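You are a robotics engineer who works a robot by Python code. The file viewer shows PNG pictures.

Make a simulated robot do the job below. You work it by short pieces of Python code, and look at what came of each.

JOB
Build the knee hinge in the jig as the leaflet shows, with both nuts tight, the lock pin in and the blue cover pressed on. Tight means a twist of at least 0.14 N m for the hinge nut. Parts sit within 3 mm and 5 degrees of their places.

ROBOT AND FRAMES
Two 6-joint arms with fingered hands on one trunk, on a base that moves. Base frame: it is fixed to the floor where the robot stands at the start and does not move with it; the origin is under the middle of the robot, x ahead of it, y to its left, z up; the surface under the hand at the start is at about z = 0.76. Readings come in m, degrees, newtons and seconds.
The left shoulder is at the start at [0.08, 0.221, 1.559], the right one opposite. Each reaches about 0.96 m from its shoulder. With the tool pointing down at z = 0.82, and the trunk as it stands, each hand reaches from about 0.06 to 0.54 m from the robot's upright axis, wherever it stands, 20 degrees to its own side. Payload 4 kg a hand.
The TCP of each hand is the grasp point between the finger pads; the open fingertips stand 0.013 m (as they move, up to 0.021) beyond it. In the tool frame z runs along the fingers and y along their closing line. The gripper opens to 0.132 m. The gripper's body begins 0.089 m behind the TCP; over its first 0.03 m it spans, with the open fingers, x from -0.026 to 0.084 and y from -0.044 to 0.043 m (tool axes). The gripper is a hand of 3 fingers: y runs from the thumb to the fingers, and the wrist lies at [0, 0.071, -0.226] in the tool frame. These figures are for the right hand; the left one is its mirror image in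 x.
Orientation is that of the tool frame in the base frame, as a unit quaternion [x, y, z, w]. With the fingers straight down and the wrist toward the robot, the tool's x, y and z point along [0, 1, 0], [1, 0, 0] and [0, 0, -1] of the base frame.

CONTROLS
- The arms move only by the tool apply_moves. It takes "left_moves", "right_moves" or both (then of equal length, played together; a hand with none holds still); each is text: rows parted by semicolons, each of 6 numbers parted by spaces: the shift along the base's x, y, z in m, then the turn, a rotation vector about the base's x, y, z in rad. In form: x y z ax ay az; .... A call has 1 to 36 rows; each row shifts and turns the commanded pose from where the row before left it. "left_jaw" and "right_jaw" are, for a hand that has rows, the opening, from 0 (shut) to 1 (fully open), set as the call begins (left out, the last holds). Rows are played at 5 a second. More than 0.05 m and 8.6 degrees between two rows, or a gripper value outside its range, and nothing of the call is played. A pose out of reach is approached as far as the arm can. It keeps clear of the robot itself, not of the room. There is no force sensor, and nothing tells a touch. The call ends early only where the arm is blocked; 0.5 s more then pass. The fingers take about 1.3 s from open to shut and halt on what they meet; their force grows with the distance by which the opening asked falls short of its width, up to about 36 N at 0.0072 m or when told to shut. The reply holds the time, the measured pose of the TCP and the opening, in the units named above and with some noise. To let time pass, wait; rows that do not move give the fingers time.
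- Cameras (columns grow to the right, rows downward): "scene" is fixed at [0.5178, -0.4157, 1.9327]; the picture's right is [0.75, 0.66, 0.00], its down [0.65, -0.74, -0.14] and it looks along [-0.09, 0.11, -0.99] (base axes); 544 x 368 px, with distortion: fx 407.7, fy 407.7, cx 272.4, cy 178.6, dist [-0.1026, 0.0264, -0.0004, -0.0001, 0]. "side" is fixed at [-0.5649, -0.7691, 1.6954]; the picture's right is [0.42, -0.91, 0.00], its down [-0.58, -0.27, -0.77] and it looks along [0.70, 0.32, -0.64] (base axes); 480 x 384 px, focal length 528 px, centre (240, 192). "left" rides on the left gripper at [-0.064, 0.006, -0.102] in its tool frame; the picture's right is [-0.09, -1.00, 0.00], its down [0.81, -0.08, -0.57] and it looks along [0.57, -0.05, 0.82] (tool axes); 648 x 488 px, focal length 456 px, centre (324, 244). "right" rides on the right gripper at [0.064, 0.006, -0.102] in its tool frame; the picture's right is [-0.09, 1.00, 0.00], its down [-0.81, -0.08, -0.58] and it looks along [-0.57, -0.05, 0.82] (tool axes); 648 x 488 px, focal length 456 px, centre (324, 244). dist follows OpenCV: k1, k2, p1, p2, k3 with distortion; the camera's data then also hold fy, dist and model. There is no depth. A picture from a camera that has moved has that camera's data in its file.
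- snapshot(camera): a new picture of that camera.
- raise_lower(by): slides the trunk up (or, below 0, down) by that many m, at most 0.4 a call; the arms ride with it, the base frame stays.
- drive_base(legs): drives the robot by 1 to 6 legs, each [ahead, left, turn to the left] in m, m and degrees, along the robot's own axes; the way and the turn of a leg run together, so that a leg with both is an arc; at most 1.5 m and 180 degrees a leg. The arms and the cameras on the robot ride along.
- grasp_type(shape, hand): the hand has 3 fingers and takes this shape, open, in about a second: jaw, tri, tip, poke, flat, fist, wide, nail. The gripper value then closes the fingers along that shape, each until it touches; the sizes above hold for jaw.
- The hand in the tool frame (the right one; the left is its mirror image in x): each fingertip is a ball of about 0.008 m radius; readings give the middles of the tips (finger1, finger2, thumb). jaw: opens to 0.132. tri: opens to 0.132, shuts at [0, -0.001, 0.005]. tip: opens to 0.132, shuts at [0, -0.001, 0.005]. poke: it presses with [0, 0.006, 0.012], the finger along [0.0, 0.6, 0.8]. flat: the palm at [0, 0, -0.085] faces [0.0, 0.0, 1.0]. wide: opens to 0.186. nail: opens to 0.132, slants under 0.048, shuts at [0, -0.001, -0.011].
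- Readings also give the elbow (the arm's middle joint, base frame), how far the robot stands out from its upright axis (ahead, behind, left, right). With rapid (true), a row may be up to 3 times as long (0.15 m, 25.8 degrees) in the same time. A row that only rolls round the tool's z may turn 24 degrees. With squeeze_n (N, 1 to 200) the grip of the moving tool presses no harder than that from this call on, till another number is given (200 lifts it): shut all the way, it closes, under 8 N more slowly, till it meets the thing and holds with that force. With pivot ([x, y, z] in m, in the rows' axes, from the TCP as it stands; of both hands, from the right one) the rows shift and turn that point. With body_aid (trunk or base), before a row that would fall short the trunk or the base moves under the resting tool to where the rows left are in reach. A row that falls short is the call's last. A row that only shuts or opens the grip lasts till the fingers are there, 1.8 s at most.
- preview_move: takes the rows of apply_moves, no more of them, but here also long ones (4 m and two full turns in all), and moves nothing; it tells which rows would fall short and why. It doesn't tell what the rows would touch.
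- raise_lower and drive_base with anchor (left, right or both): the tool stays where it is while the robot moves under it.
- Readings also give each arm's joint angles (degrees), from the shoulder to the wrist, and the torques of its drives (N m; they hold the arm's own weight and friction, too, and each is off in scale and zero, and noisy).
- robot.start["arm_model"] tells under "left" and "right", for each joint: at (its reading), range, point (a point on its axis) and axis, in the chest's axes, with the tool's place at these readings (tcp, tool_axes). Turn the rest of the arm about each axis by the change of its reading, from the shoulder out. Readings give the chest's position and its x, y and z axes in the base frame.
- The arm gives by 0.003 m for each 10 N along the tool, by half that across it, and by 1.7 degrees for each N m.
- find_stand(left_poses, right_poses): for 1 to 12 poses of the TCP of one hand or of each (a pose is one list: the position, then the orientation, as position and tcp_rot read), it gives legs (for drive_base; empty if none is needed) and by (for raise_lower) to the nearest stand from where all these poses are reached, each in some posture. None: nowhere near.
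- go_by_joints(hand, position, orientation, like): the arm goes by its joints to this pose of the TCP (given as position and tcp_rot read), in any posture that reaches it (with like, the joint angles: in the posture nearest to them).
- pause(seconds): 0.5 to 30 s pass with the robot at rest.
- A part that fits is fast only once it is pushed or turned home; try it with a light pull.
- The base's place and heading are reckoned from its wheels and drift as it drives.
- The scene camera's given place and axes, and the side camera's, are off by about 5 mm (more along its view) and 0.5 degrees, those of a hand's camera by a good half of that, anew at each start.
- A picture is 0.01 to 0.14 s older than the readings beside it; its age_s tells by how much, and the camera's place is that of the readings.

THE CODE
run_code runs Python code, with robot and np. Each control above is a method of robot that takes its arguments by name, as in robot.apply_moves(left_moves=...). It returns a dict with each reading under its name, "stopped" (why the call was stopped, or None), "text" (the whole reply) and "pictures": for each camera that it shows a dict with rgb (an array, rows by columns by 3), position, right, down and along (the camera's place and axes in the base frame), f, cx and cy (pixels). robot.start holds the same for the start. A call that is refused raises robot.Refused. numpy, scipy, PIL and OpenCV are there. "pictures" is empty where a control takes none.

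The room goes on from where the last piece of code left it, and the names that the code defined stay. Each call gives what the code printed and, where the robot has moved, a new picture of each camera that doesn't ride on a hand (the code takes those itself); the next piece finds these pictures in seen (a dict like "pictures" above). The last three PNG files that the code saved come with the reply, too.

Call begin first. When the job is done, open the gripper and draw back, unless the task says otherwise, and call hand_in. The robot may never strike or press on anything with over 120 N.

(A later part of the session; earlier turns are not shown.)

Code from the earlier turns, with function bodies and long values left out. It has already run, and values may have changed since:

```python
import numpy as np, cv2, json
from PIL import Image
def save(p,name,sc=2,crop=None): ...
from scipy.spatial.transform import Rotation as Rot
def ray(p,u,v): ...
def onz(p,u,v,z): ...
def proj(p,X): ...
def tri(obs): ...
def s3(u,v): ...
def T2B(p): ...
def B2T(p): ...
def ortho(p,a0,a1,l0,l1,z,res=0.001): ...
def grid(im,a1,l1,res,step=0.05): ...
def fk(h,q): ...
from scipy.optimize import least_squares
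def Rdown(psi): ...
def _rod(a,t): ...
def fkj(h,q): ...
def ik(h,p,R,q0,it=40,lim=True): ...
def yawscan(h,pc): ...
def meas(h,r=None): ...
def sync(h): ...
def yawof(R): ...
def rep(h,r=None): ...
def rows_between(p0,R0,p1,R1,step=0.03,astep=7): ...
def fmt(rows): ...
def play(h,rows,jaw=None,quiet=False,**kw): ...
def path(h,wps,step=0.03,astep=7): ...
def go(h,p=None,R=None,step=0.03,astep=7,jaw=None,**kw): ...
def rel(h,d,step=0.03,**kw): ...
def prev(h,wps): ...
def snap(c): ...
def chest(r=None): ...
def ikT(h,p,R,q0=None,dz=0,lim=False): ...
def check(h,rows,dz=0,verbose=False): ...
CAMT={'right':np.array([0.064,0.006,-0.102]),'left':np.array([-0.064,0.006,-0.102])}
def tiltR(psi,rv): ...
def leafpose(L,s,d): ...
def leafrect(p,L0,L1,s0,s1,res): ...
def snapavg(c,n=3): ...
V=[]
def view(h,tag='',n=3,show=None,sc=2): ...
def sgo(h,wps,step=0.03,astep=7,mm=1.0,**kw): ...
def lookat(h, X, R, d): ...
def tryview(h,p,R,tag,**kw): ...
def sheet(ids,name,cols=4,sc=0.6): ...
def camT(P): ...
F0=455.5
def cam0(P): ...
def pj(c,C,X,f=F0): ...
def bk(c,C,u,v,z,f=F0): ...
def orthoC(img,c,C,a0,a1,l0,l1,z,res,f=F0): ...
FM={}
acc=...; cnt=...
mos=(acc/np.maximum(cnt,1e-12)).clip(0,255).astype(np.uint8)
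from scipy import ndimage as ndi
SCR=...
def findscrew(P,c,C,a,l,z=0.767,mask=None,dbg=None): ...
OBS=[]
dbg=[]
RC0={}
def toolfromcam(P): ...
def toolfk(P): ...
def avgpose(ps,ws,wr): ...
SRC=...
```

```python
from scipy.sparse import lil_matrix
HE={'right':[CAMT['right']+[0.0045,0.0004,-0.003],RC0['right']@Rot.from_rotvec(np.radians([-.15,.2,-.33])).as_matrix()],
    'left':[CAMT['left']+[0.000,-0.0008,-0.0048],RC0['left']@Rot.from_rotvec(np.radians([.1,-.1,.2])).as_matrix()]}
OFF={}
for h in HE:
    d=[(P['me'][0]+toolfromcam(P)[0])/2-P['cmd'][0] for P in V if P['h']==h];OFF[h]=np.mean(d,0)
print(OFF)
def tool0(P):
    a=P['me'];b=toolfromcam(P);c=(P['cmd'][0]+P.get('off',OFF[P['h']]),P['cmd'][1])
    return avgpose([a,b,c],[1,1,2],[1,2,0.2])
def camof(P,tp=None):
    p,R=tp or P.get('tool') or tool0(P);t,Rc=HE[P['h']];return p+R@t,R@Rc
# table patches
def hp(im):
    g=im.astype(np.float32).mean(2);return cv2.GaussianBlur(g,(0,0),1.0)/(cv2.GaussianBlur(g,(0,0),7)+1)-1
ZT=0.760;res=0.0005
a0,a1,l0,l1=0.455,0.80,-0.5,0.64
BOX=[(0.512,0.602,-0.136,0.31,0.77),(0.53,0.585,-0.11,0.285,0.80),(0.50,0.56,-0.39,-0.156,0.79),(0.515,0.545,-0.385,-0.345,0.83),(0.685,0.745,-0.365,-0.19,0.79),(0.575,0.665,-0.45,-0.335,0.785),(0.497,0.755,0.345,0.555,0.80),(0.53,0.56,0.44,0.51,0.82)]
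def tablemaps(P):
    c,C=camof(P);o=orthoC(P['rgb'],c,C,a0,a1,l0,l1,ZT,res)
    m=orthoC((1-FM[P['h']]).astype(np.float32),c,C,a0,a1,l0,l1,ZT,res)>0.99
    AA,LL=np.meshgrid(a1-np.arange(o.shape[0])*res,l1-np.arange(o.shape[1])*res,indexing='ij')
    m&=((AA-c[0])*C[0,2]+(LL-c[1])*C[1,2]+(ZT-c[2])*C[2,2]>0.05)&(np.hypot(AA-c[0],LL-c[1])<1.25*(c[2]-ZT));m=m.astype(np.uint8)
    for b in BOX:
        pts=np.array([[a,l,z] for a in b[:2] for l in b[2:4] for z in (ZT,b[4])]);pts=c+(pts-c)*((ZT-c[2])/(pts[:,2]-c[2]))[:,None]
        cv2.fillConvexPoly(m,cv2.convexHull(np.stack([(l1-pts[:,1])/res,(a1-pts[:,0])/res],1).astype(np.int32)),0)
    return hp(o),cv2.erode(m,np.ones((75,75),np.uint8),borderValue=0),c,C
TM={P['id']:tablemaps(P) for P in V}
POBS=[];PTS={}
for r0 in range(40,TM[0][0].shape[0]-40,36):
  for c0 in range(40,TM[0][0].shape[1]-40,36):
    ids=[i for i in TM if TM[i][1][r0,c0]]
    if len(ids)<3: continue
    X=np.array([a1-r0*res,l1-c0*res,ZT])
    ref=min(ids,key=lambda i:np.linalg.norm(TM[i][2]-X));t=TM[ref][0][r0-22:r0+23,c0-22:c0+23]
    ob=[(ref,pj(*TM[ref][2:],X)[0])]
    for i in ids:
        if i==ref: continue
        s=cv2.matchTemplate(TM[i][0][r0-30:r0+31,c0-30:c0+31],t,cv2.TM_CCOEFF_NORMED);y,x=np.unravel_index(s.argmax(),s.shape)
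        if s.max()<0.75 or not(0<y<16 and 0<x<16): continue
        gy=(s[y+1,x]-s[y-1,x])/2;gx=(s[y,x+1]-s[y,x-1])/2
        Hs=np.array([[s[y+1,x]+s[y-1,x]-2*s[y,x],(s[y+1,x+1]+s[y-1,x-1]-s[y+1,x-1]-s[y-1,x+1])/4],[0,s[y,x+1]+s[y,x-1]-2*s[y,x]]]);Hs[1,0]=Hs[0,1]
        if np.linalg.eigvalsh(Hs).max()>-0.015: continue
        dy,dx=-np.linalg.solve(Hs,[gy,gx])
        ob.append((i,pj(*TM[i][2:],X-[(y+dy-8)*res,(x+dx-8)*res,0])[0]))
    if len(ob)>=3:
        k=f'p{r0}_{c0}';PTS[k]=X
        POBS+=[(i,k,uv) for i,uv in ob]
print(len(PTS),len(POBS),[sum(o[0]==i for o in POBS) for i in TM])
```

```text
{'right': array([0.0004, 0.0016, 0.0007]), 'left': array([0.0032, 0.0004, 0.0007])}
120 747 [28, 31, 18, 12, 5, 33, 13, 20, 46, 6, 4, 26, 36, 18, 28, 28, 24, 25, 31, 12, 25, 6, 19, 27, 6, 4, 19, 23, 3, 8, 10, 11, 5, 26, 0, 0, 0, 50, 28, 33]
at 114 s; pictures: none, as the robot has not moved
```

```python
def rv(R): return Rot.from_matrix(R).as_rotvec()
def Rv(v): return Rot.from_rotvec(v).as_matrix()
def BA(ids,obs,pts,planar):
    ks=list(pts);nv=len(ids);T0={i:tool0(V[i]) for i in ids};HE0={h:[HE[h][0].copy(),HE[h][1].copy()] for h in HE}
    hs=['right','left'];ofs=19  # 12 hand-eye, 6 cmd offsets, 1 table z
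    po=ofs+6*nv;vi={i:j for j,i in enumerate(ids)};ki={k:j for j,k in enumerate(ks)}
    oi=np.array([vi[o[0]] for o in obs]);ok=np.array([ki[o[1]] for o in obs]);uv=np.array([o[2] for o in obs])
    pl=np.array([k in planar for k in ks]);sg=np.where(pl[ok],0.35,0.2)
    hi=np.array([hs.index(V[i]['h']) for i in ids])
    p0=np.array([T0[i][0] for i in ids]);R0=np.array([T0[i][1] for i in ids])
    srcs=[(np.array([f(V[i])[0] for i in ids]),np.array([f(V[i])[1] for i in ids])) for f in (SRC['me'],SRC['cam'],SRC['cmd'])]
    X0=np.array([pts[k] for k in ks])
    def unpack(x):
        t=np.array([HE0[h][0]+x[6*j:6*j+3] for j,h in enumerate(hs)]);Rc=np.array([HE0[h][1]@Rv(x[6*j+3:6*j+6]) for j,h in enumerate(hs)])
        d=x[ofs:po].reshape(-1,6);p=p0+d[:,:3];R=Rv(d[:,3:])@R0
        X=X0+x[po:].reshape(-1,3);return t,Rc,p,R,X
    def res(x):
        t,Rc,p,R,X=unpack(x);c=p+np.einsum('nij,nj->ni',R,t[hi]);C=R@Rc[hi]
        Y=np.einsum('ni,nij->nj',X[ok]-c[oi],C[oi]);e=(np.stack([324+F0*Y[:,0]/Y[:,2],244+F0*Y[:,1]/Y[:,2]],1)-uv)/sg[:,None]
        out=[e.ravel()];off=x[12:18].reshape(2,3)
        for j,((ps,Rs),sp,sr) in enumerate(zip(srcs,(7e-4,7e-4,5e-4),(0.09,0.09,0.17))):
            out.append(np.c_[(p-ps-(off[hi] if j==2 else 0))/sp,np.degrees(rv(R@Rs.transpose(0,2,1)))/sr].ravel())
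        out.append(np.where(pl,(X[:,2]-0.76-x[18])/1e-4,0));return np.concatenate(out)
    n=po+3*len(ks);m=len(res(np.zeros(n)));Sp=lil_matrix((m,n),dtype=int)
    for j in range(len(obs)):
        Sp[2*j:2*j+2,6*hi[oi[j]]:6*hi[oi[j]]+6]=1;Sp[2*j:2*j+2,ofs+6*oi[j]:ofs+6*oi[j]+6]=1;Sp[2*j:2*j+2,po+3*ok[j]:po+3*ok[j]+3]=1
    b=2*len(obs)
    for s_ in range(3):
        for j in range(nv): Sp[b:b+6,ofs+6*j:ofs+6*j+6]=1;Sp[b:b+6,12:18]=1;b+=6
    for j in range(len(ks)): Sp[b+j,po+3*j+2]=1;Sp[b+j,18]=1
    from scipy.optimize._numdiff import approx_derivative,group_columns
    Sp=Sp.tocsr();gr=group_columns(Sp);x=np.zeros(n)
    for it in range(12):
        r=res(x);J=approx_derivative(res,x,method='2-point',abs_step=1e-7,sparsity=(Sp,gr)).toarray()
        w=np.ones(m);w[:2*len(obs)]=1/(1+(r[:2*len(obs)]/2)**2) if it>1 else 1
        H=J.T@(J*w[:,None]);x-=np.linalg.solve(H+1e-3*np.eye(n),J.T@(w*r))
    r=res(x);sd=np.sqrt(np.diag(np.linalg.inv(H+1e-3*np.eye(n))))
    t,Rc,p,R,X=unpack(x)
    print('px med',np.median(np.abs(r[:2*len(obs)].reshape(-1,2)*sg[:,None])),'table z',0.76+x[18],'+-',sd[18])
    pr=r[2*len(obs):2*len(obs)+18*nv].reshape(3,nv,6)
    for j,(nm,sp,sr) in enumerate(zip(('me','cam','cmd'),(.7,.7,.5),(0.09,0.09,0.17))): print(nm,'mean',(pr[j].mean(0)*[sp,sp,sp,sr,sr,sr]).round(2),'sd',(pr[j].std(0)*[sp,sp,sp,sr,sr,sr]).round(2))
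    for j,h in enumerate(hs):
        HE[h]=[t[j],Rc[j]];OFF[h]=x[12+3*j:15+3*j]
        print(h,'dt',((t[j]-CAMT[h])*1000).round(2),'+-',(sd[6*j:6*j+3]*1000).round(2),'dr',np.degrees(rv(RC0[h].T@Rc[j])).round(2),'off',OFF[h]*1000)
    for j,i in enumerate(ids): V[i]['tool']=(p[j],R[j])
    return dict(zip(ks,X)),pr
allp=dict(PTS);allp.update({k:np.array([*SCR[k],0.768]) for k in SCR if k!='S3'})
XP,pr=BA(list(range(len(V))),POBS+[o for o in OBS if o[1]!='S3'],allp,set(PTS))
for k in SCR:
    if k in XP: print(k,XP[k])
```

```text
px med 0.05568803873850925 table z 0.7604067315924093 +- 0.00031529092111234056
me mean [ 0.27 -0.06 -0.09 -0.01 -0.    0.  ] sd [0.55 0.62 0.61 0.06 0.06 0.07]
cam mean [-0.27  0.06  0.09  0.01 -0.01  0.  ] sd [0.65 0.75 0.69 0.05 0.05 0.06]
cmd mean [-0.   -0.   -0.   -0.    0.05 -0.01] sd [0.55 0.59 0.53 0.15 0.15 0.16]
right dt [ 4.13  1.06 -4.1 ] +- [0.15 0.15 0.34] dr [ 0.03  0.06 -0.12] off [0.3802 1.6798 0.7211]
left dt [-0.03 -0.22 -4.1 ] +- [0.15 0.16 0.35] dr [-0.04  0.03 -0.01] off [3.1429 0.3221 0.6824]
JRn [ 0.5245 -0.1243  0.7687]
JRf [ 0.5926 -0.1239  0.7687]
JLn [0.522  0.3004 0.7686]
JLf [0.5902 0.3007 0.7686]
S1 [ 0.5108 -0.1654  0.7687]
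S2 [ 0.5468 -0.1652  0.7687]
W1 [ 0.7025 -0.2144  0.7683]
W3 [ 0.7022 -0.3286  0.7688]
T1 [0.5085 0.3713 0.7686]
T2 [0.5073 0.5254 0.7685]
at 114 s; pictures: none, as the robot has not moved
```

```python
JO=np.mean([XP[k] for k in ('JRn','JRf','JLn','JLf')],0);JO[2]=0
dl=(XP['JLn']+XP['JLf']-XP['JRn']-XP['JRf']);JYAW=np.degrees(np.arctan2(-dl[0],dl[1]));RJ=Rv([0,0,np.radians(JYAW)])
print(JO,JYAW)
def J2T(x): return JO+np.asarray(x)@RJ.T
def T2J(x): return (np.asarray(x)-JO)@RJ
def crop(P,X,hw=60,sc=6,gain=1.0,lines=None,cam=None,ticks=True,gamma=1.0):
    c,C=cam or camof(P);u,v=np.round(pj(c,C,X)[0]).astype(int);u0,v0=u-hw,v-hw
    M=np.array([[sc,0,sc*(-u0+.5)-.5],[0,sc,sc*(-v0+.5)-.5]],float)
    im=cv2.warpAffine(P['rgb'],M,(2*hw*sc,2*hw*sc),flags=cv2.INTER_CUBIC)
    im=(255*(im.astype(float)*gain/255).clip(0,1)**gamma).astype(np.uint8)
    if lines is not None:
        for ln in lines:
            col=(255,0,0)
            if isinstance(ln,tuple): ln,col=ln
            q=(pj(c,C,ln)@M[:,:2].T+M[:,2]);cv2.polylines(im,[np.round(q*8).astype(np.int32)],False,col,1,cv2.LINE_AA,3)
    if ticks:
        st=10 if sc>=4 else 20
        for a in range(int(np.ceil(u0/st))*st,u0+2*hw,st):
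            x=int(sc*(a-u0+.5));cv2.line(im,(x,0),(x,6),(255,255,0),1)
            if a%(2*st)==0: cv2.putText(im,str(a),(x-12,18),0,0.4,(255,255,0),1)
        for a in range(int(np.ceil(v0/st))*st,v0+2*hw,st):
            y=int(sc*(a-v0+.5));cv2.line(im,(0,y),(6,y),(255,255,0),1)
            if a%(2*st)==0: cv2.putText(im,str(a),(8,y+4),0,0.4,(255,255,0),1)
        cv2.putText(im,'#%d'%P['id'],(im.shape[1]-50,im.shape[0]-8),0,0.6,(255,0,255),2)
    return im
def tile(ims,name,cols=3):
    ims=list(ims)
    while len(ims)%cols: ims.append(ims[0]*0)
    Image.fromarray(np.vstack([np.hstack(ims[i:i+cols]) for i in range(0,len(ims),cols)])).save(name)
tile([crop(V[i],[0.557,0.128,0.785],66,4,1.7) for i in (0,38,39)]+[crop(V[i],[0.557,0.0,0.785],66,4,1.7) for i in (0,1,39)],'a.png')
tile([crop(V[i],[0.558,-0.083,0.79],66,4,1.7) for i in (1,7,12)]+[crop(V[i],[0.556,0.26,0.79],66,4,1.7) for i in (37,22,27)],'b.png')
```

```text
[0.5573 0.0882 0.    ] 0.3364682831970292
at 114 s; pictures: a.png, b.png
```

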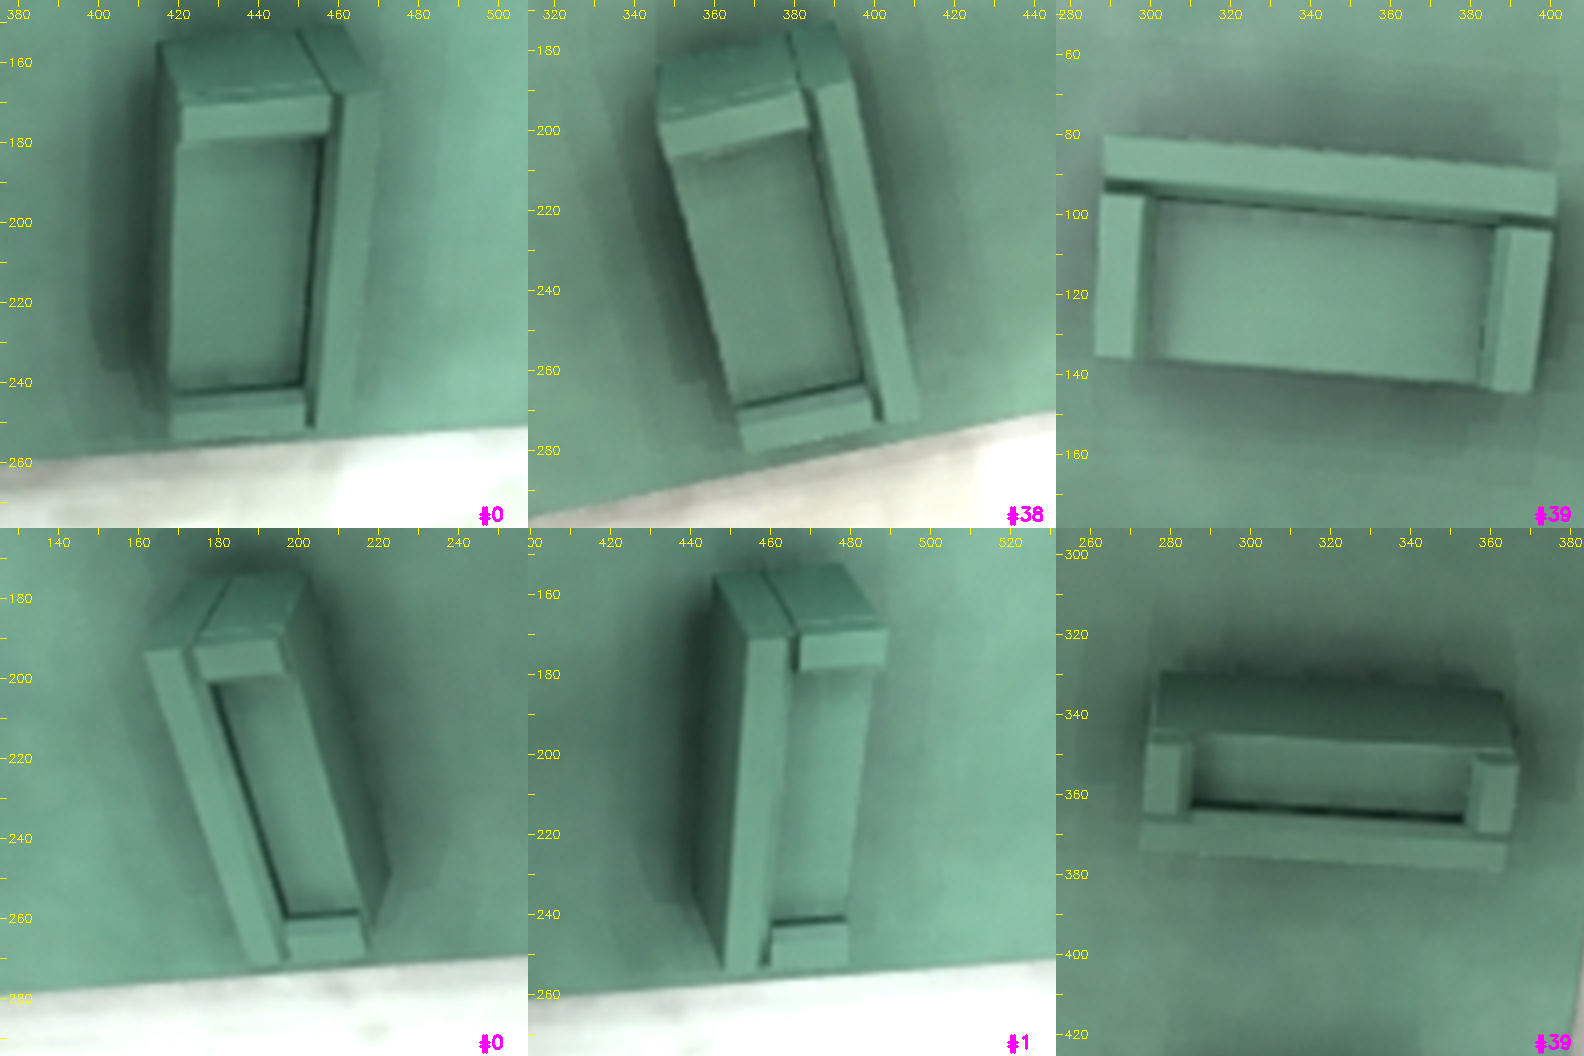

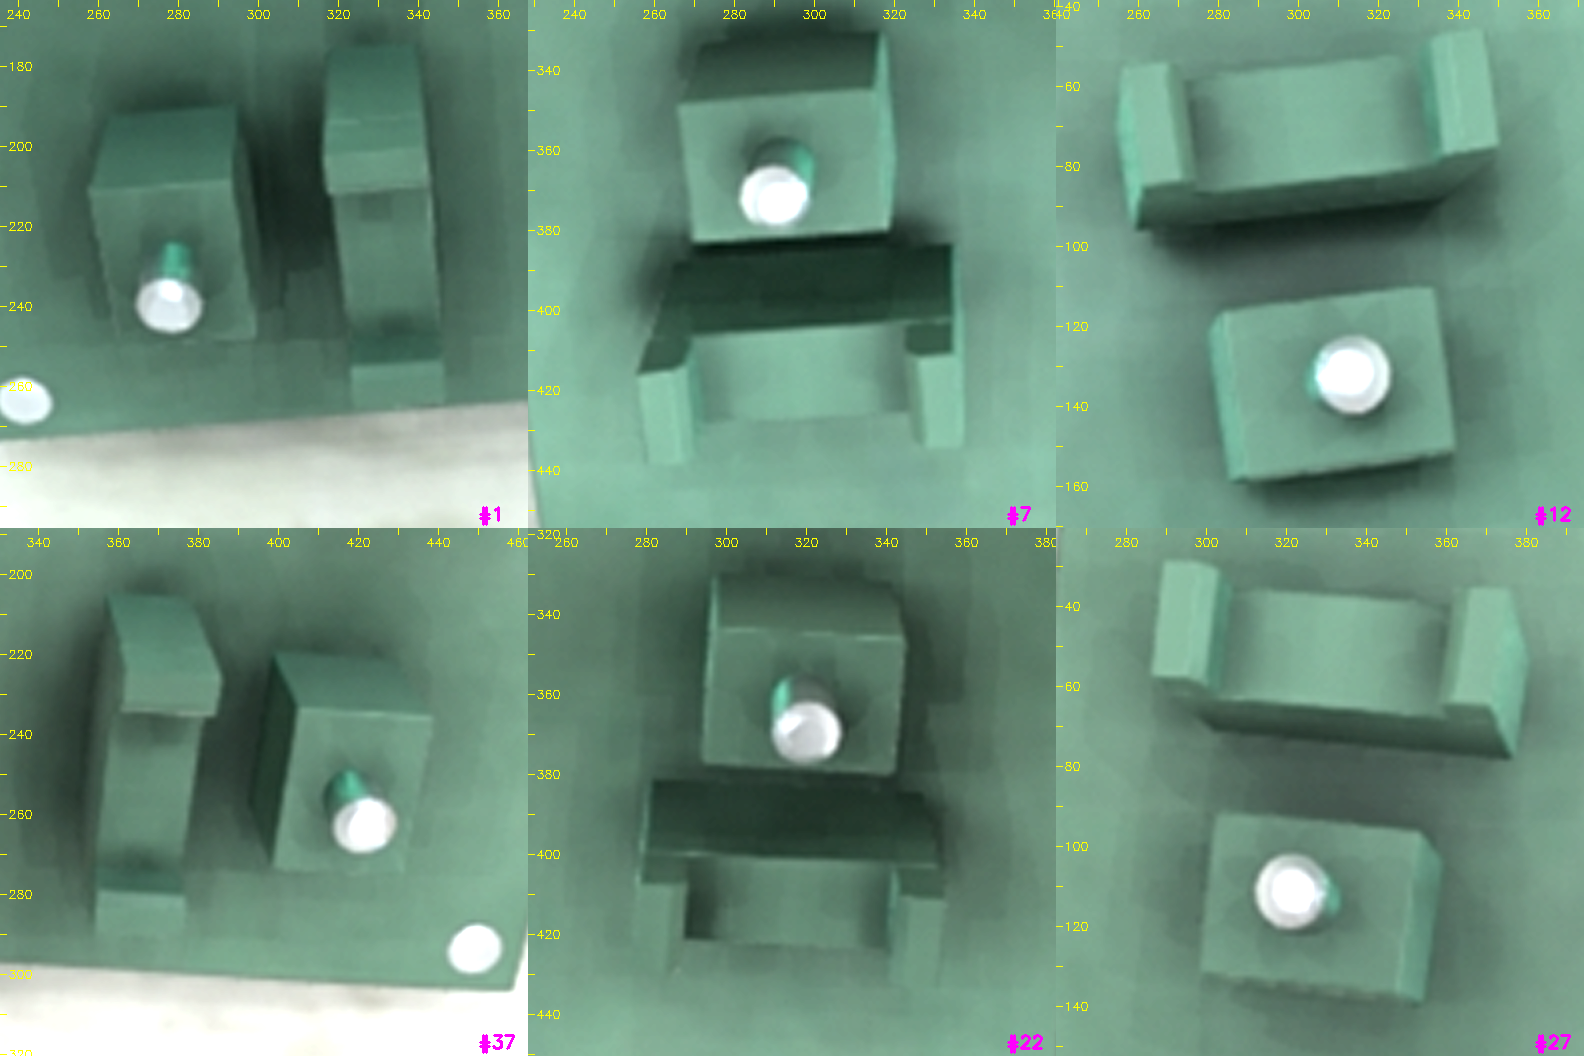

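```python
def t2uv(P,X,hw,sc,x,y,cam=None):
    c,C=cam or camof(P);u,v=np.round(pj(c,C,X)[0]).astype(int);n=2*hw*sc
    return np.array([u-hw+((x%n)+.5)/sc-.5,v-hw+((y%n)+.5)/sc-.5])
def triV(obs):
    A=np.zeros((3,3));b=np.zeros(3)
    for P,uv in obs:
        c,C=camof(P);d=C@np.array([(uv[0]-324)/F0,(uv[1]-244)/F0,1]);d/=np.linalg.norm(d);M=np.eye(3)-np.outer(d,d);A+=M;b+=M@c
    X=np.linalg.solve(A,b);return X,np.round([np.linalg.norm(pj(*camof(P),X)[0]-uv) for P,uv in obs],1)
def tt(name,X,cl,hw=66,sc=4):
    Y,e=triV([(V[i],t2uv(V[i],X,hw,sc,x,y)) for i,x,y in cl]);print(name.ljust(22),(T2J(Y)*1000).round(1),e);return Y
XA=[0.557,0.128,0.785];XB=[0.557,0.0,0.785];XC=[0.558,-0.083,0.79];XD=[0.556,0.26,0.79]
tt('L near lip in-corner',XA,[(0,181,143),(38,671,159),(39,1491,390)])
tt('L near lip in2',XA,[(0,329,132),(38,808,127),(39,1497,226)])
tt('L near lip out',XA,[(0,181,109),(38,660,123),(39,1531,392)])
tt('L far lip out',XA,[(0,172,440),(38,747,452),(39,1095,355)])
tt('L far lip in',XA,[(0,173,408),(38,738,419),(39,1135,357)])
tt('L far floor',XA,[(0,172,396),(38,735,405),(39,1152,356)])
tt('L endwall out near',XA,[(0,379,91),(38,852,80),(39,1556,173)])
tt('L endwall in near',XA,[(0,344,95),(38,817,89),(39,1554,217)])
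tt('L endwall out far',XA,[(0,348,426),(38,919,418),(39,1104,136)])
tt('R near lip in',XB,[(0,288,676),(1,886,664),(39,1477,762)])
tt('R far lip out',XB,[(0,368,958),(1,848,965),(39,1148,741)])
tt('R endwall out near',XB,[(0,146,652),(1,750,640),(39,1505,871)])
tt('R endwall in near',XB,[(0,181,650),(1,787,637),(39,1507,844)])
tt('R endwall in far',XB,[(0,281,963),(1,757,968),(39,1142,821)])
tt('R peg top',XC,[(1,170,305),(7,774,198),(12,1354,375)])
tt('R pegblock c',XC,[(1,91,190),(7,877,89),(12,1235,480)])
tt('R fork near in',XC,[(1,329,194),(7,917,354),(12,1180,183)])
tt('R fork far out',XC,[(1,354,407),(7,638,375),(12,1497,146)])
tt('L peg top',XD,[(37,365,824),(22,807,732),(27,1291,891)])
tt('L pegblock c',XD,[(37,432,715),(22,905,637),(27,1408,990)])
tt('L fork near in',XD,[(37,215,714),(22,900,896),(27,1448,703)])
```

```text
L near lip in-corner   [ 19.2  28.  723.1] [21.  13.9 23.6]
L near lip in2         [ 17.2  50.4 726.4] [21.4 13.7 23.4]
L near lip out         [ 23.   27.9 707.8] [25.1 18.4 30.5]
L far lip out          [-17.5  28.9 842.1] [28.6 14.7 23.1]
L far lip in           [-14.9  28.8 833.2] [23.  11.8 18.9]
L far floor            [-13.7  28.8 829.3] [21.1 10.6 17.5]
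L endwall out near     [ 22.7  60.  707.7] [26.3 17.4 31.5]
L endwall in near      [ 22.8  54.1 708.4] [26.4 17.6 32. ]
L endwall out far      [-17.6  45.5 842.7] [29.5 14.3 25.1]
R near lip in          [  0.6 -82.2 772. ] [21.1 27.7 38.4]
R far lip out          [ -6.4 -74.8 814.7] [23.1 42.  43. ]
R endwall out near     [   0.4 -100.2  769.3] [28.2 33.3 48.7]
R endwall in near      [  0.2 -95.5 769.5] [27.8 33.4 48.8]
R endwall in far       [ -6.9 -85.3 814.9] [24.  40.7 41.5]
R peg top              [   0.3 -183.3  796.6] [0.3 0.3 0.6]
R pegblock c           [ -12.4 -192.1  788.3] [0.8 0.6 1.3]
R fork near in         [ -14.5 -162.3  796.8] [1.3 0.8 0.8]
R fork far out         [  18.6 -162.   796.3] [0.1 0.2 0.4]
L peg top              [  0.1 183.3 797. ] [0.3 0.3 0.1]
L pegblock c           [ -2.2 192.1 779.9] [12.4 30.  19.7]
L fork near in         [ -2.5 161.2 787.4] [14.3 33.8 23. ]
at 114 s; pictures: none, as the robot has not moved
```

```python
tt('L near lip in-corner',XA,[(0,181,143),(38,671,159),(39,1135,357)])
tt('L near lip in2',XA,[(0,329,132),(38,808,127),(39,1144,196)])
tt('L near lip out',XA,[(0,181,109),(38,660,123),(39,1095,355)])
tt('L far lip out',XA,[(0,172,440),(38,747,452),(39,1531,392)])
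tt('L far lip in',XA,[(0,173,408),(38,738,419),(39,1491,390)])
tt('L far floor',XA,[(0,172,396),(38,735,405),(39,1477,384)])
tt('L endwall out near',XA,[(0,379,91),(38,852,80),(39,1104,136)])
tt('L endwall in near',XA,[(0,344,95),(38,817,89),(39,1104,180)])
tt('L endwall out far',XA,[(0,348,426),(38,919,418),(39,1556,173)])
tt('R near lip in',XB,[(0,288,676),(1,886,664),(39,1183,742)])
tt('R far lip out',XB,[(0,368,958),(1,848,965),(39,1518,763)])
tt('R endwall out near',XB,[(0,146,652),(1,750,640),(39,1141,850)])
tt('R endwall in near',XB,[(0,181,650),(1,787,637),(39,1142,821)])
tt('R endwall in far',XB,[(0,281,963),(1,757,968),(39,1507,844)])
tt('R floor far',XB,[(0,360,910),(1,847,916),(39,1468,746)])
def onzJ(name,X,i,x,y,z,hw=66,sc=4):
    print(name,(T2J(bk(*camof(V[i]),*t2uv(V[i],X,hw,sc,x,y),z))*1000).round(1))
# plates and bars in the tray
def tu(name,cl):
    Y,e=triV([(V[i],np.array([(x+.5)/2-.5,(y+.5)/2-.5])) for i,x,y in cl]);print(name.ljust(22),(Y*1000).round(1),e);return Y
tu('sp c1',[(34,364,293),(36,318,120)]);tu('sp c2',[(34,915,336),(36,925,173)]);tu('sp c3',[(34,895,476),(36,887,306)]);tu('sp c4',[(34,363,437),(36,341,263)])
tu('sp hole',[(34,437,371),(36,407,202)]);tu('stud mid',[(34,630,409),(36,604,291)]);tu('stud end',[(34,857,425),(36,837,311)])
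tu('tp c1',[(34,374,532),(35,377,132),(36,367,345)]);tu('tp c3',[(34,872,690),(35,931,333),(36,841,477)])
tu('tp h1',[(34,450,602),(35,464,221),(36,447,404)]);tu('tp h2',[(34,640,614),(35,677,240),(36,626,417)]);tu('tp h3',[(34,816,625),(35,872,255),(36,792,428)])
tu('b1 h1',[(34,308,814),(35,319,456),(36,345,562)]);tu('b1 h2',[(34,724,855),(35,762,509),(36,697,597)]);tu('b1 h3',[(34,892,871),(35,940,529),(36,840,610)])
tu('b1 c',[(34,948,839),(35,1002,495),(36,890,591)]);tu('b1 c2',[(34,931,910),(35,977,574),(36,871,633)]);tu('b1 cb',[(34,933,805),(35,983,471),(36,885,556)])
tu('b2 h1',[(35,345,654),(36,379,668)]);tu('b2 h3',[(35,913,688),(36,817,694)])
tu('tray c',[(34,983,254),(36,1025,59)])
```

```text
L near lip in-corner   [-19.6  28.5 787.5] [0.5 0.5 0.3]
L near lip in2         [-19.8  45.5 788.2] [0.1 0.1 0. ]
L near lip out         [-24.   28.4 787.1] [0.6 0.5 0.1]
L far lip out          [ 24.4  28.4 787.7] [0.1 0.3 0.2]
L far lip in           [ 19.9  28.3 786.6] [0.5 0.5 0.8]
L far floor            [ 18.5  28.5 785.5] [0.5 0.7 0.2]
L endwall out near     [-24.3  51.3 787.7] [0.5 0.7 0.4]
L endwall in near      [-24.1  47.1 787.7] [0.1 0.8 0.8]
L endwall out far      [ 23.8  51.3 788.5] [0.2 0.3 0.4]
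R near lip in          [-19.5 -79.8 787.6] [0.6 0.3 0.5]
R far lip out          [ 24.5 -79.9 787.9] [0.4 0.2 0.6]
R endwall out near     [-24.3 -96.2 787.9] [0.5 0.3 0.3]
R endwall in near      [-24.3 -91.8 787.9] [0.5 0.3 0.2]
R endwall in far       [ 24.1 -91.9 788.1] [0.3 0.5 0.3]
R floor far            [ 18.2 -79.8 785.2] [0.8 0.5 1.3]
sp c1                  [522.1 379.5 781.5] [0.6 0.6]
sp c2                  [520.9 513.8 781.9] [0.1 0.1]
sp c3                  [557.  515.3 780.2] [0.4 0.4]
sp c4                  [557.4 379.5 781.8] [0.2 0.3]
sp hole                [539.3 397.4 782.2] [0.2 0.2]
stud mid               [539.8 444.5 811.1] [0.1 0.1]
stud end               [539.  494.2 812.2] [0. 0.]
tp c1                  [581.9 382.5 781.6] [0.5 0.4 0.5]
tp c3                  [617.1 518.  780.8] [0.7 0.6 0.4]
tp h1                  [599.6 402.3 782.1] [0.2 0.7 0.5]
tp h2                  [599.7 452.4 781.4] [0.1 0.3 0.2]
tp h3                  [599.3 499.7 781. ] [0.6 0.7 0.1]
b1 h1                  [657.3 369.  794.1] [0.3 0.7 0.4]
b1 h2                  [663.  480.3 793.6] [0.5 0.5 0.2]
b1 h3                  [665.4 527.6 792.9] [0.7 0.7 0.4]
b1 c                   [654.6 541.6 792.4] [0.8 0.7 0.2]
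b1 c2                  [678.9 541.6 791.1] [0.5 1.  0.7]
b1 cb                  [654.2 542.1 777.6] [0.7 1.2 0.4]
b2 h1                  [716.3 372.3 793.5] [0.6 0.5]
b2 h3                  [716.2 531.4 792.4] [0.4 0.3]
tray c                 [499.7 532.6 767.5] [0.3 0.4]
at 114 s; pictures: none, as the robot has not moved
```

```python
def seg(a,b,inside,n=12,m=0.08):
    a=np.array(a,float);b=np.array(b,float);t=np.linspace(m,1-m,n)[:,None]
    return np.c_[a+(b-a)*t,np.tile((b-a)/np.linalg.norm(b-a),(n,1)),np.tile(inside,(n,1))]
def circ(cn,r,inside=+1,n=20,a0=0,a1=360):   # inside=+1: the clean face is outside the circle (hole); -1: disc
    t=np.radians(np.linspace(a0,a1,n,endpoint=False));e=np.c_[np.cos(t),np.sin(t),0*t]
    return np.c_[np.array(cn)+r*e,np.c_[-np.sin(t),np.cos(t),0*t],inside*e]
def rect(a0,a1,l0,l1,z,n=(10,26)):
    return np.vstack([seg((a0,l0,z),(a0,l1,z),(1,0,0),n[1],.03),seg((a1,l0,z),(a1,l1,z),(-1,0,0),n[1],.03),seg((a0,l0,z),(a1,l0,z),(0,1,0),n[0]),seg((a0,l1,z),(a1,l1,z),(0,-1,0),n[0])])
def xf(E,p,R): return np.c_[E[:,:3]@R.T+p,E[:,3:6]@R.T,E[:,6:9]@R.T]
def findedges(img,c,C,E,k=3.0,mask=None,thr=5,first=0.45):
    X=E[:,:3];u=pj(c,C,X);t=pj(c,C,X+1e-4*E[:,3:6])-u;t/=np.linalg.norm(t,axis=1)[:,None]
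    n=np.c_[-t[:,1],t[:,0]];ins=pj(c,C,X+1e-4*E[:,6:9])-u;n*=-np.sign((n*ins).sum(1))[:,None]  # n points away from the clean face
    s=np.arange(-k-1,k+1.01,0.25);g=0
    im=img.astype(np.float32)
    for o in (-1,0,1):
        q=(u[:,None,:]+s[None,:,None]*n[:,None,:]+o*t[:,None,:]).astype(np.float32)
        g=g+cv2.remap(im,q[...,0],q[...,1],cv2.INTER_CUBIC)/3
    d=np.linalg.norm(ndi.gaussian_filter1d(g,1.5,axis=1,order=1)*4,axis=2)/1.7
    ok=np.zeros(len(X),bool);off=np.zeros(len(X))
    good=(u[:,0]>k+2)&(u[:,0]<645-k)&(u[:,1]>k+2)&(u[:,1]<485-k)&((X-c)@C[:,2]>0.03)
    for i in np.where(good)[0]:
        if mask is not None and mask[int(u[i,1]),int(u[i,0])]: continue
        di=d[i];pk=[j for j in range(4,len(s)-4) if di[j]>=di[j-1] and di[j]>di[j+1] and di[j]>max(thr,first*di[4:-4].max())]
        if not pk: continue
        j=pk[0];off[i]=s[j]+0.25*0.5*(di[j-1]-di[j+1])/(di[j-1]-2*di[j]+di[j+1]);ok[i]=True
    return ok,u+off[:,None]*n,n
def efit(model,x0,views,ks=(5,3,2,2),prior=None,masks=None,thr=5,first=0.45,cams=None,verbose=True):
    # model(x,c)->edges in table frame; x in mm / degrees
    x=np.array(x0,float);cams=cams or [camof(P) for P in views]
    for k in ks:
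        M=[findedges(P['rgb'],c,C,model(x,c),k,(masks[j] if masks else FM[P['h']]),thr,first) for j,(P,(c,C)) in enumerate(zip(views,cams))]
        def res(y):
            r=[(((pj(c,C,model(y,c)[:,:3])-q)*n).sum(1))[ok] for (c,C),(ok,q,n) in zip(cams,M)]
            return np.concatenate(r)/0.3
        def res2(y):
            r=res(y);r=np.sign(r)*np.sqrt(np.log1p(r*r/max(1,k-1)**2))*max(1,k-1)
            return np.r_[r,(y-x0)/(prior if prior is not None else 100)]
        s=least_squares(res2,x,diff_step=None,x_scale=1.0,method='lm');x=s.x
    r=res(x)*0.3;sd=np.sqrt(np.diag(np.linalg.inv(s.jac.T@s.jac)))
    if verbose: print('n',len(r),'med px',np.median(np.abs(r)).round(2),'inl',(np.abs(r)<0.6).mean().round(2),'x',x.round(2),'sd',sd.round(2))
    return x
def pose2(a,l,z,yaw): return np.array([a,l,z])/1000,Rv([0,0,np.radians(yaw)])
def m_tp(x,c):
    a,l,z,yaw,W,Ln,h1,h2,h3,d1,d2,d3=x
    E=np.vstack([rect(-W/2e3,W/2e3,-Ln/2e3,Ln/2e3,0)]+[circ((0,hh/1e3,0),d/2e3) for hh,d in ((h1,d1),(h2,d2),(h3,d3))])
    return xf(E,*pose2(a,l,z,yaw))
vs=[V[i] for i in (19,20,21,22,23,24,27,28,29,31,32,34,35,36)]
xtp=efit(m_tp,[599.5,450.2,781.5,0,36,135.5,-48,2,49.5,8.5,8.5,8.5],vs)
def m_sp(x,c):
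    a,l,z,yaw,W,Ln,h1,d1,s1,s2,hs,ds=x
    E=np.vstack([rect(-W/2e3,W/2e3,-Ln/2e3,Ln/2e3,0),circ((0,h1/1e3,0),d1/2e3)]+[circ((0,s/1e3,hs/1e3),ds/2e3,-1) for s in (s1,s2)])
    return xf(E,*pose2(a,l,z,yaw))
xsp=efit(m_sp,[539.4,447,781.5,0.3,36,135.5,-49.6,8.5,-2.5,47.3,30,6],vs)
def m_bar(x,c):
    a,l,z,yaw,W,l0,l1,h1,h2,d1,d2,d3=x   # origin at the big hole
    E=np.vstack([rect(-W/2e3,W/2e3,l0/1e3,l1/1e3,0)]+[circ((0,hh/1e3,0),d/2e3) for hh,d in ((h1,d1),(h2,d2),(0,d3))])
    return xf(E,*pose2(a,l,z,yaw))
xb1=efit(m_bar,[665.4,527.6,793.3,-3,25,-176,14,-158.5,-47.4,8.5,8.5,14],vs,thr=2.5,first=0.3)
xb2=efit(m_bar,[716.2,531.4,793.3,0,25,-176,14,-158.5,-47.4,8.5,8.5,14],vs,thr=2.5,first=0.3)
def overlay(P,Es,name=None,sc=2,cam=None,gain=1.0):
    c,C=cam or camof(P);im=cv2.resize((P['rgb']*float(gain)).clip(0,255).astype(np.uint8),None,fx=sc,fy=sc,interpolation=cv2.INTER_CUBIC)
    for E in Es:
        for q in (pj(c,C,E[:,:3])+.5)*sc-.5:
            if np.all(np.abs(q)<5000): cv2.circle(im,tuple(np.round(q*8).astype(int).tolist()),8,(255,0,0),-1,cv2.LINE_AA,3)
    if name: Image.fromarray(im).save(name)
    return im
overlay(V[36],[m_tp(xtp,0),m_sp(xsp,0),m_bar(xb1,0),m_bar(xb2,0)],'a.png',2.5)
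```

```text
n 1309 med px 0.21 inl 0.84 x [599.37 449.83 782.28   0.35  36.01 135.13 -47.52   2.7   49.59   8.3    7.99   8.16] sd [0.01 0.02 0.02 0.01 0.02 0.04 0.03 0.03 0.04 0.03 0.04 0.05]
n 1188 med px 0.21 inl 0.85 x [539.23 446.78 782.21   0.37  35.85 134.86 -49.43   8.4   -2.45  47.58  30.75   5.96] sd [0.01 0.02 0.02 0.01 0.02 0.04 0.03 0.03 0.03 0.05 0.04 0.03]
n 987 med px 0.32 inl 0.77 x [ 665.    527.18  794.14   -2.74   23.19 -175.7    13.19 -158.17  -46.97    8.18    7.97   13.22] sd [0.03 0.06 0.03 0.01 0.04 0.06 0.08 0.06 0.07 0.03 0.06 0.08]
n 582 med px 0.31 inl 0.76 x [ 714.91  530.48  794.15    0.44   23.02 -175.4    13.22 -158.    -47.05    8.01    7.93   13.04] sd [0.06 0.07 0.04 0.02 0.06 0.08 0.09 0.08 0.1  0.06 0.09 0.12]
at 114 s; pictures: a.png
```

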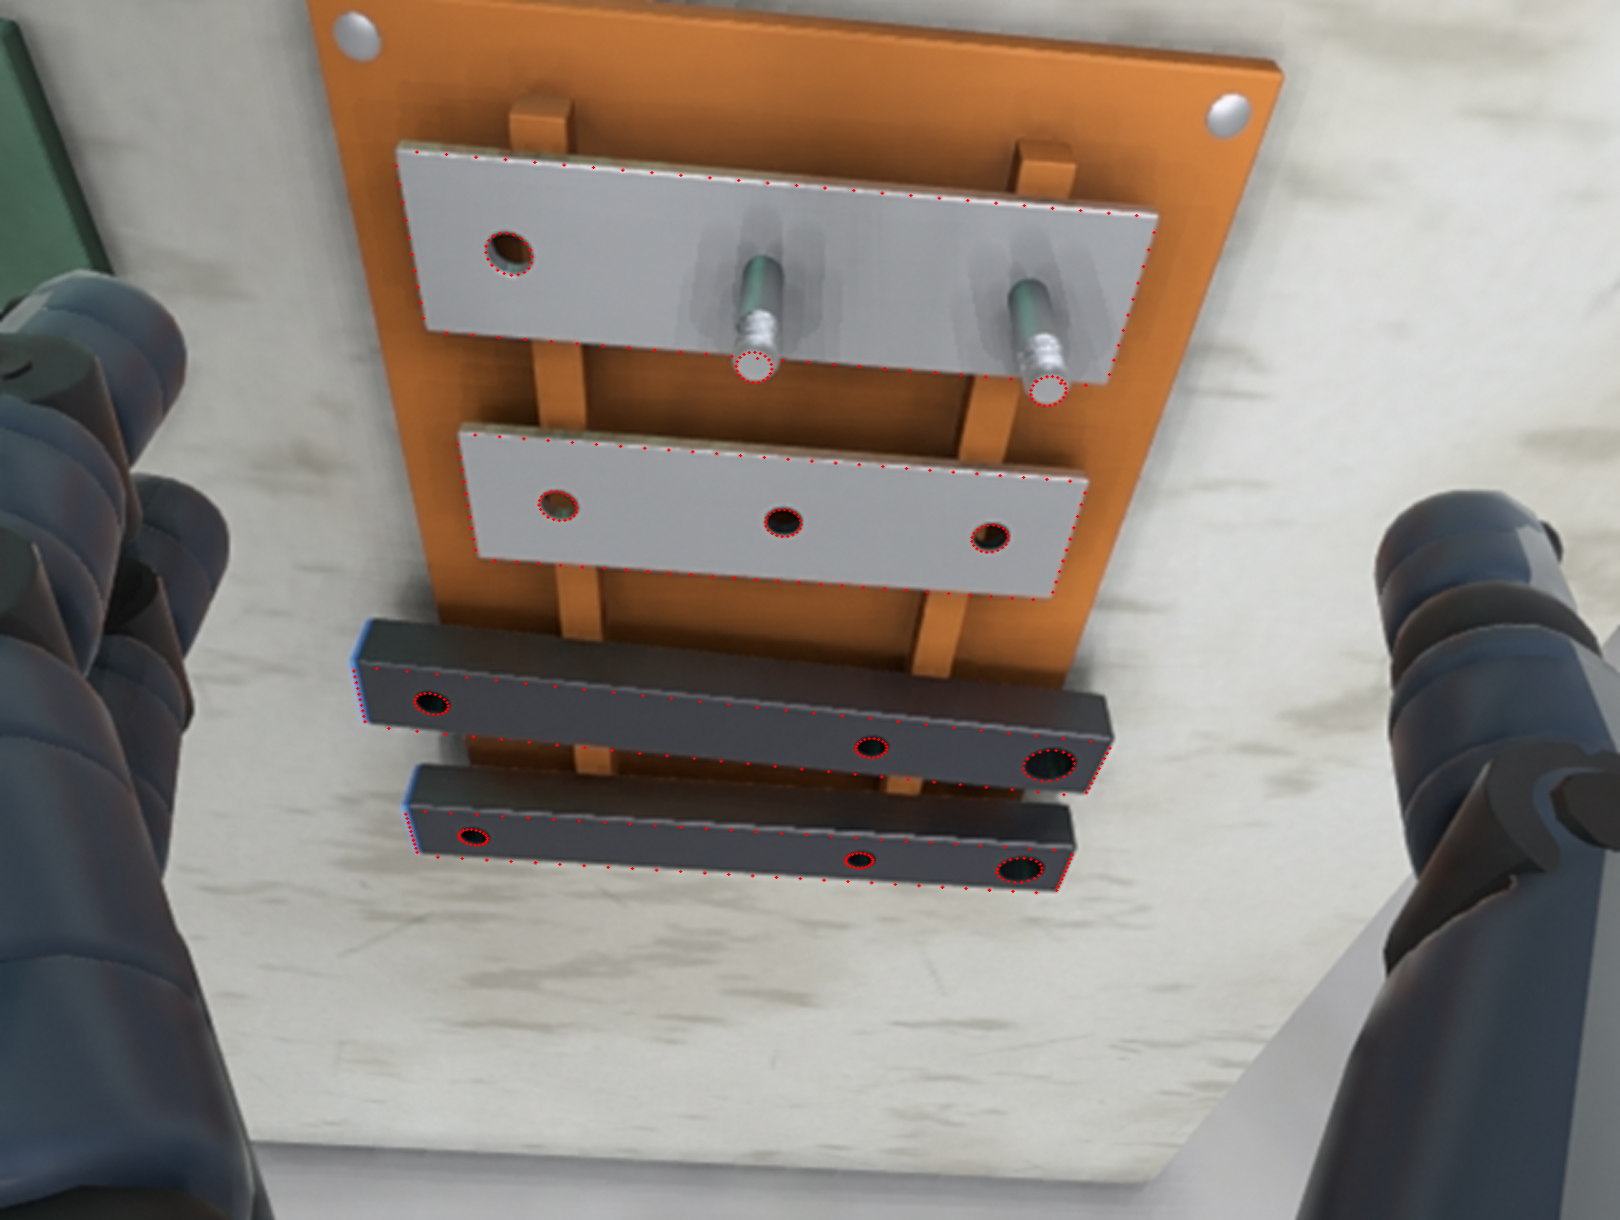

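```python
MA0,MA1,ML0,ML1,MRES=0.455,0.80,-0.5,0.64,0.0005
ZT=0.7604
def tablemask(P,c,C,fm=None,boxes=None):
    m=orthoC((1-fm).astype(np.float32) if fm is not None else np.ones((488,648),np.float32),c,C,MA0,MA1,ML0,ML1,ZT,MRES)>0.99
    AA,LL=np.meshgrid(MA1-np.arange(m.shape[0])*MRES,ML1-np.arange(m.shape[1])*MRES,indexing='ij')
    m&=((AA-c[0])*C[0,2]+(LL-c[1])*C[1,2]+(ZT-c[2])*C[2,2]>0.05)&(np.hypot(AA-c[0],LL-c[1])<1.7*(c[2]-ZT));m=m.astype(np.uint8)
    for b in (boxes or BOX):
        pts=np.array([[a,l,z] for a in b[:2] for l in b[2:4] for z in (ZT,min(b[4],c[2]-0.02))]);pts=c+(pts-c)*((ZT-c[2])/(pts[:,2]-c[2]))[:,None]
        cv2.fillConvexPoly(m,cv2.convexHull(np.stack([(ML1-pts[:,1])/MRES,(MA1-pts[:,0])/MRES],1).astype(np.int32)),0)
    return m,(AA-c[0])**2+(LL-c[1])**2+(c[2]-ZT)**2
def hpm(im,m):
    g=im.astype(np.float32).mean(2);m=m.astype(np.float32)
    return (cv2.GaussianBlur(g,(0,0),1.0)/(cv2.GaussianBlur(g*m,(0,0),5)/(cv2.GaussianBlur(m,(0,0),5)+1e-6)+1)-1)*m
def buildmap(views):
    acc=0;cnt=0
    for P in views:
        c,C=camof(P);m,d2=tablemask(P,c,C,FM[P['h']]);m=cv2.erode(m,np.ones((5,5),np.uint8))
        g=hpm(orthoC(P['rgb'],c,C,MA0,MA1,ML0,ML1,ZT,MRES),m);w=cv2.GaussianBlur(cv2.erode(m,np.ones((13,13),np.uint8)).astype(np.float32),(0,0),3)*m*(0.04/d2)**3
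        acc=acc+w*g;cnt=cnt+w
    return (acc/np.maximum(cnt,1e-6)).astype(np.float32),(cnt>0.02).astype(np.uint8)
MAP,MAPM=buildmap([P for P in V if P['id'] not in (34,35,36)])
Image.fromarray((128+MAP*1500).clip(0,255).astype(np.uint8)[:,300:1900]).save('a.png')
BOXL=BOX+[(0.535,0.58,-0.115,0.292,0.812)]
def fingermask(P):
    im=cv2.GaussianBlur(P['rgb'],(0,0),1.5).astype(int);m=((im.mean(2)<95)|(im.max(2)-im.min(2)>28)).astype(np.uint8)
    return cv2.dilate(m,np.ones((7,7),np.uint8))
def patches(P,c,C,sr=8):
    m,_=tablemask(P,c,C,fingermask(P),BOXL);g=hpm(orthoC(P['rgb'],c,C,MA0,MA1,ML0,ML1,ZT,MRES),m);hw=17
    ok=cv2.erode(m,np.ones((2*hw+7,)*2,np.uint8),borderValue=0)&cv2.erode(MAPM,np.ones((2*hw+7,)*2,np.uint8),borderValue=0);out=[]
    for r0 in range(30,g.shape[0]-30,14):
        for c0 in np.arange(30,g.shape[1]-30,14)[ok[r0,30:-30:14]>0]:
            s=cv2.matchTemplate(MAP[r0-hw-sr:r0+hw+sr+1,c0-hw-sr:c0+hw+sr+1],g[r0-hw:r0+hw+1,c0-hw:c0+hw+1].astype(np.float32),cv2.TM_CCOEFF_NORMED);y,x=np.unravel_index(s.argmax(),s.shape)
            if s.max()<0.7 or not(0<y<2*sr and 0<x<2*sr): continue
            gy=(s[y+1,x]-s[y-1,x])/2;gx=(s[y,x+1]-s[y,x-1])/2;hxy=(s[y+1,x+1]+s[y-1,x-1]-s[y+1,x-1]-s[y-1,x+1])/4
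            Hs=np.array([[s[y+1,x]+s[y-1,x]-2*s[y,x],hxy],[hxy,s[y,x+1]+s[y,x-1]-2*s[y,x]]])
            if np.linalg.eigvalsh(Hs).max()>-0.015: continue
            dy,dx=-np.linalg.solve(Hs,[gy,gx]);X=np.array([MA1-r0*MRES,ML1-c0*MRES,ZT])
            out.append((X-[(y+dy-sr)*MRES,(x+dx-sr)*MRES,0],pj(c,C,X)[0]))
    return out
def locate(P,verbose=True,extra=None):
    P.pop('tool',None);p0,R0=tool0(P);x=np.zeros(6)
    for it in range(2):
        c,C=camof(P,(p0+x[:3]/1e3,Rv(np.radians(x[3:]))@R0));ob=patches(P,c,C,6 if it==0 else 3)
        for k in XP:
            if k in SCR:
                r=findscrew(P,c,C,XP[k][0],XP[k][1],XP[k][2],mask=np.zeros((488,648)))
                if r and np.linalg.norm(r[1]-XP[k])<0.003: ob+=[(XP[k],r[0])]*3
        if not ob: break
        X=np.array([o[0] for o in ob]);uv=np.array([o[1] for o in ob])
        def res(y):
            e=(pj(*camof(P,(p0+y[:3]/1e3,Rv(np.radians(y[3:]))@R0)),X)-uv).ravel()/0.4
            return np.r_[np.sign(e)*np.sqrt(np.log1p(e*e)),y[:3]/0.45,y[3:]/0.05]
        s=least_squares(res,x,method='lm');x=s.x
    P['tool']=(p0+x[:3]/1e3,Rv(np.radians(x[3:]))@R0);P['nloc']=len(ob)
    if verbose:
        e=np.median(np.abs(s.fun[:-6]))*0.4 if ob else 0
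        print(f"#{P['id']} {P['h']} n={len(ob)} e={e:.2f} d={x.round(2)} tool={(P['tool'][0]*1e3).round(2)} true-cmd={((P['tool'][0]-P['cmd'][0])*1e3).round(2)} {np.degrees(rv(P['tool'][1]@P['cmd'][1].T)).round(2)}")
    return P['tool']
for i in (0,38,39):
    old=V[i]['tool'];locate(V[i]);print((old[0]*1e3).round(2));V[i]['tool']=old
```

```text
#0 right n=1039 e=0.04 d=[ 1.2   0.51  0.46 -0.   -0.04  0.03] tool=[502.22  72.49 875.73] true-cmd=[2.22 2.49 0.73] [-0.03 -0.24  0.17]
[502.18  72.44 875.74]
#38 left n=1023 e=0.03 d=[ 0.34 -0.82  0.87 -0.05 -0.03 -0.  ] tool=[496.39 116.61 874.35] true-cmd=[ 3.55 -1.17  2.4 ] [ 0.18  0.11 -0.15]
[496.41 116.67 874.23]
#39 left n=502 e=0.05 d=[-0.03 -0.96  0.52 -0.05  0.    0.04] tool=[548.29 107.18 873.15] true-cmd=[ 3.3  -1.84  1.51] [ 0.13  0.04 -0.07]
[548.24 107.22 873.21]
at 114 s; pictures: a.png
```

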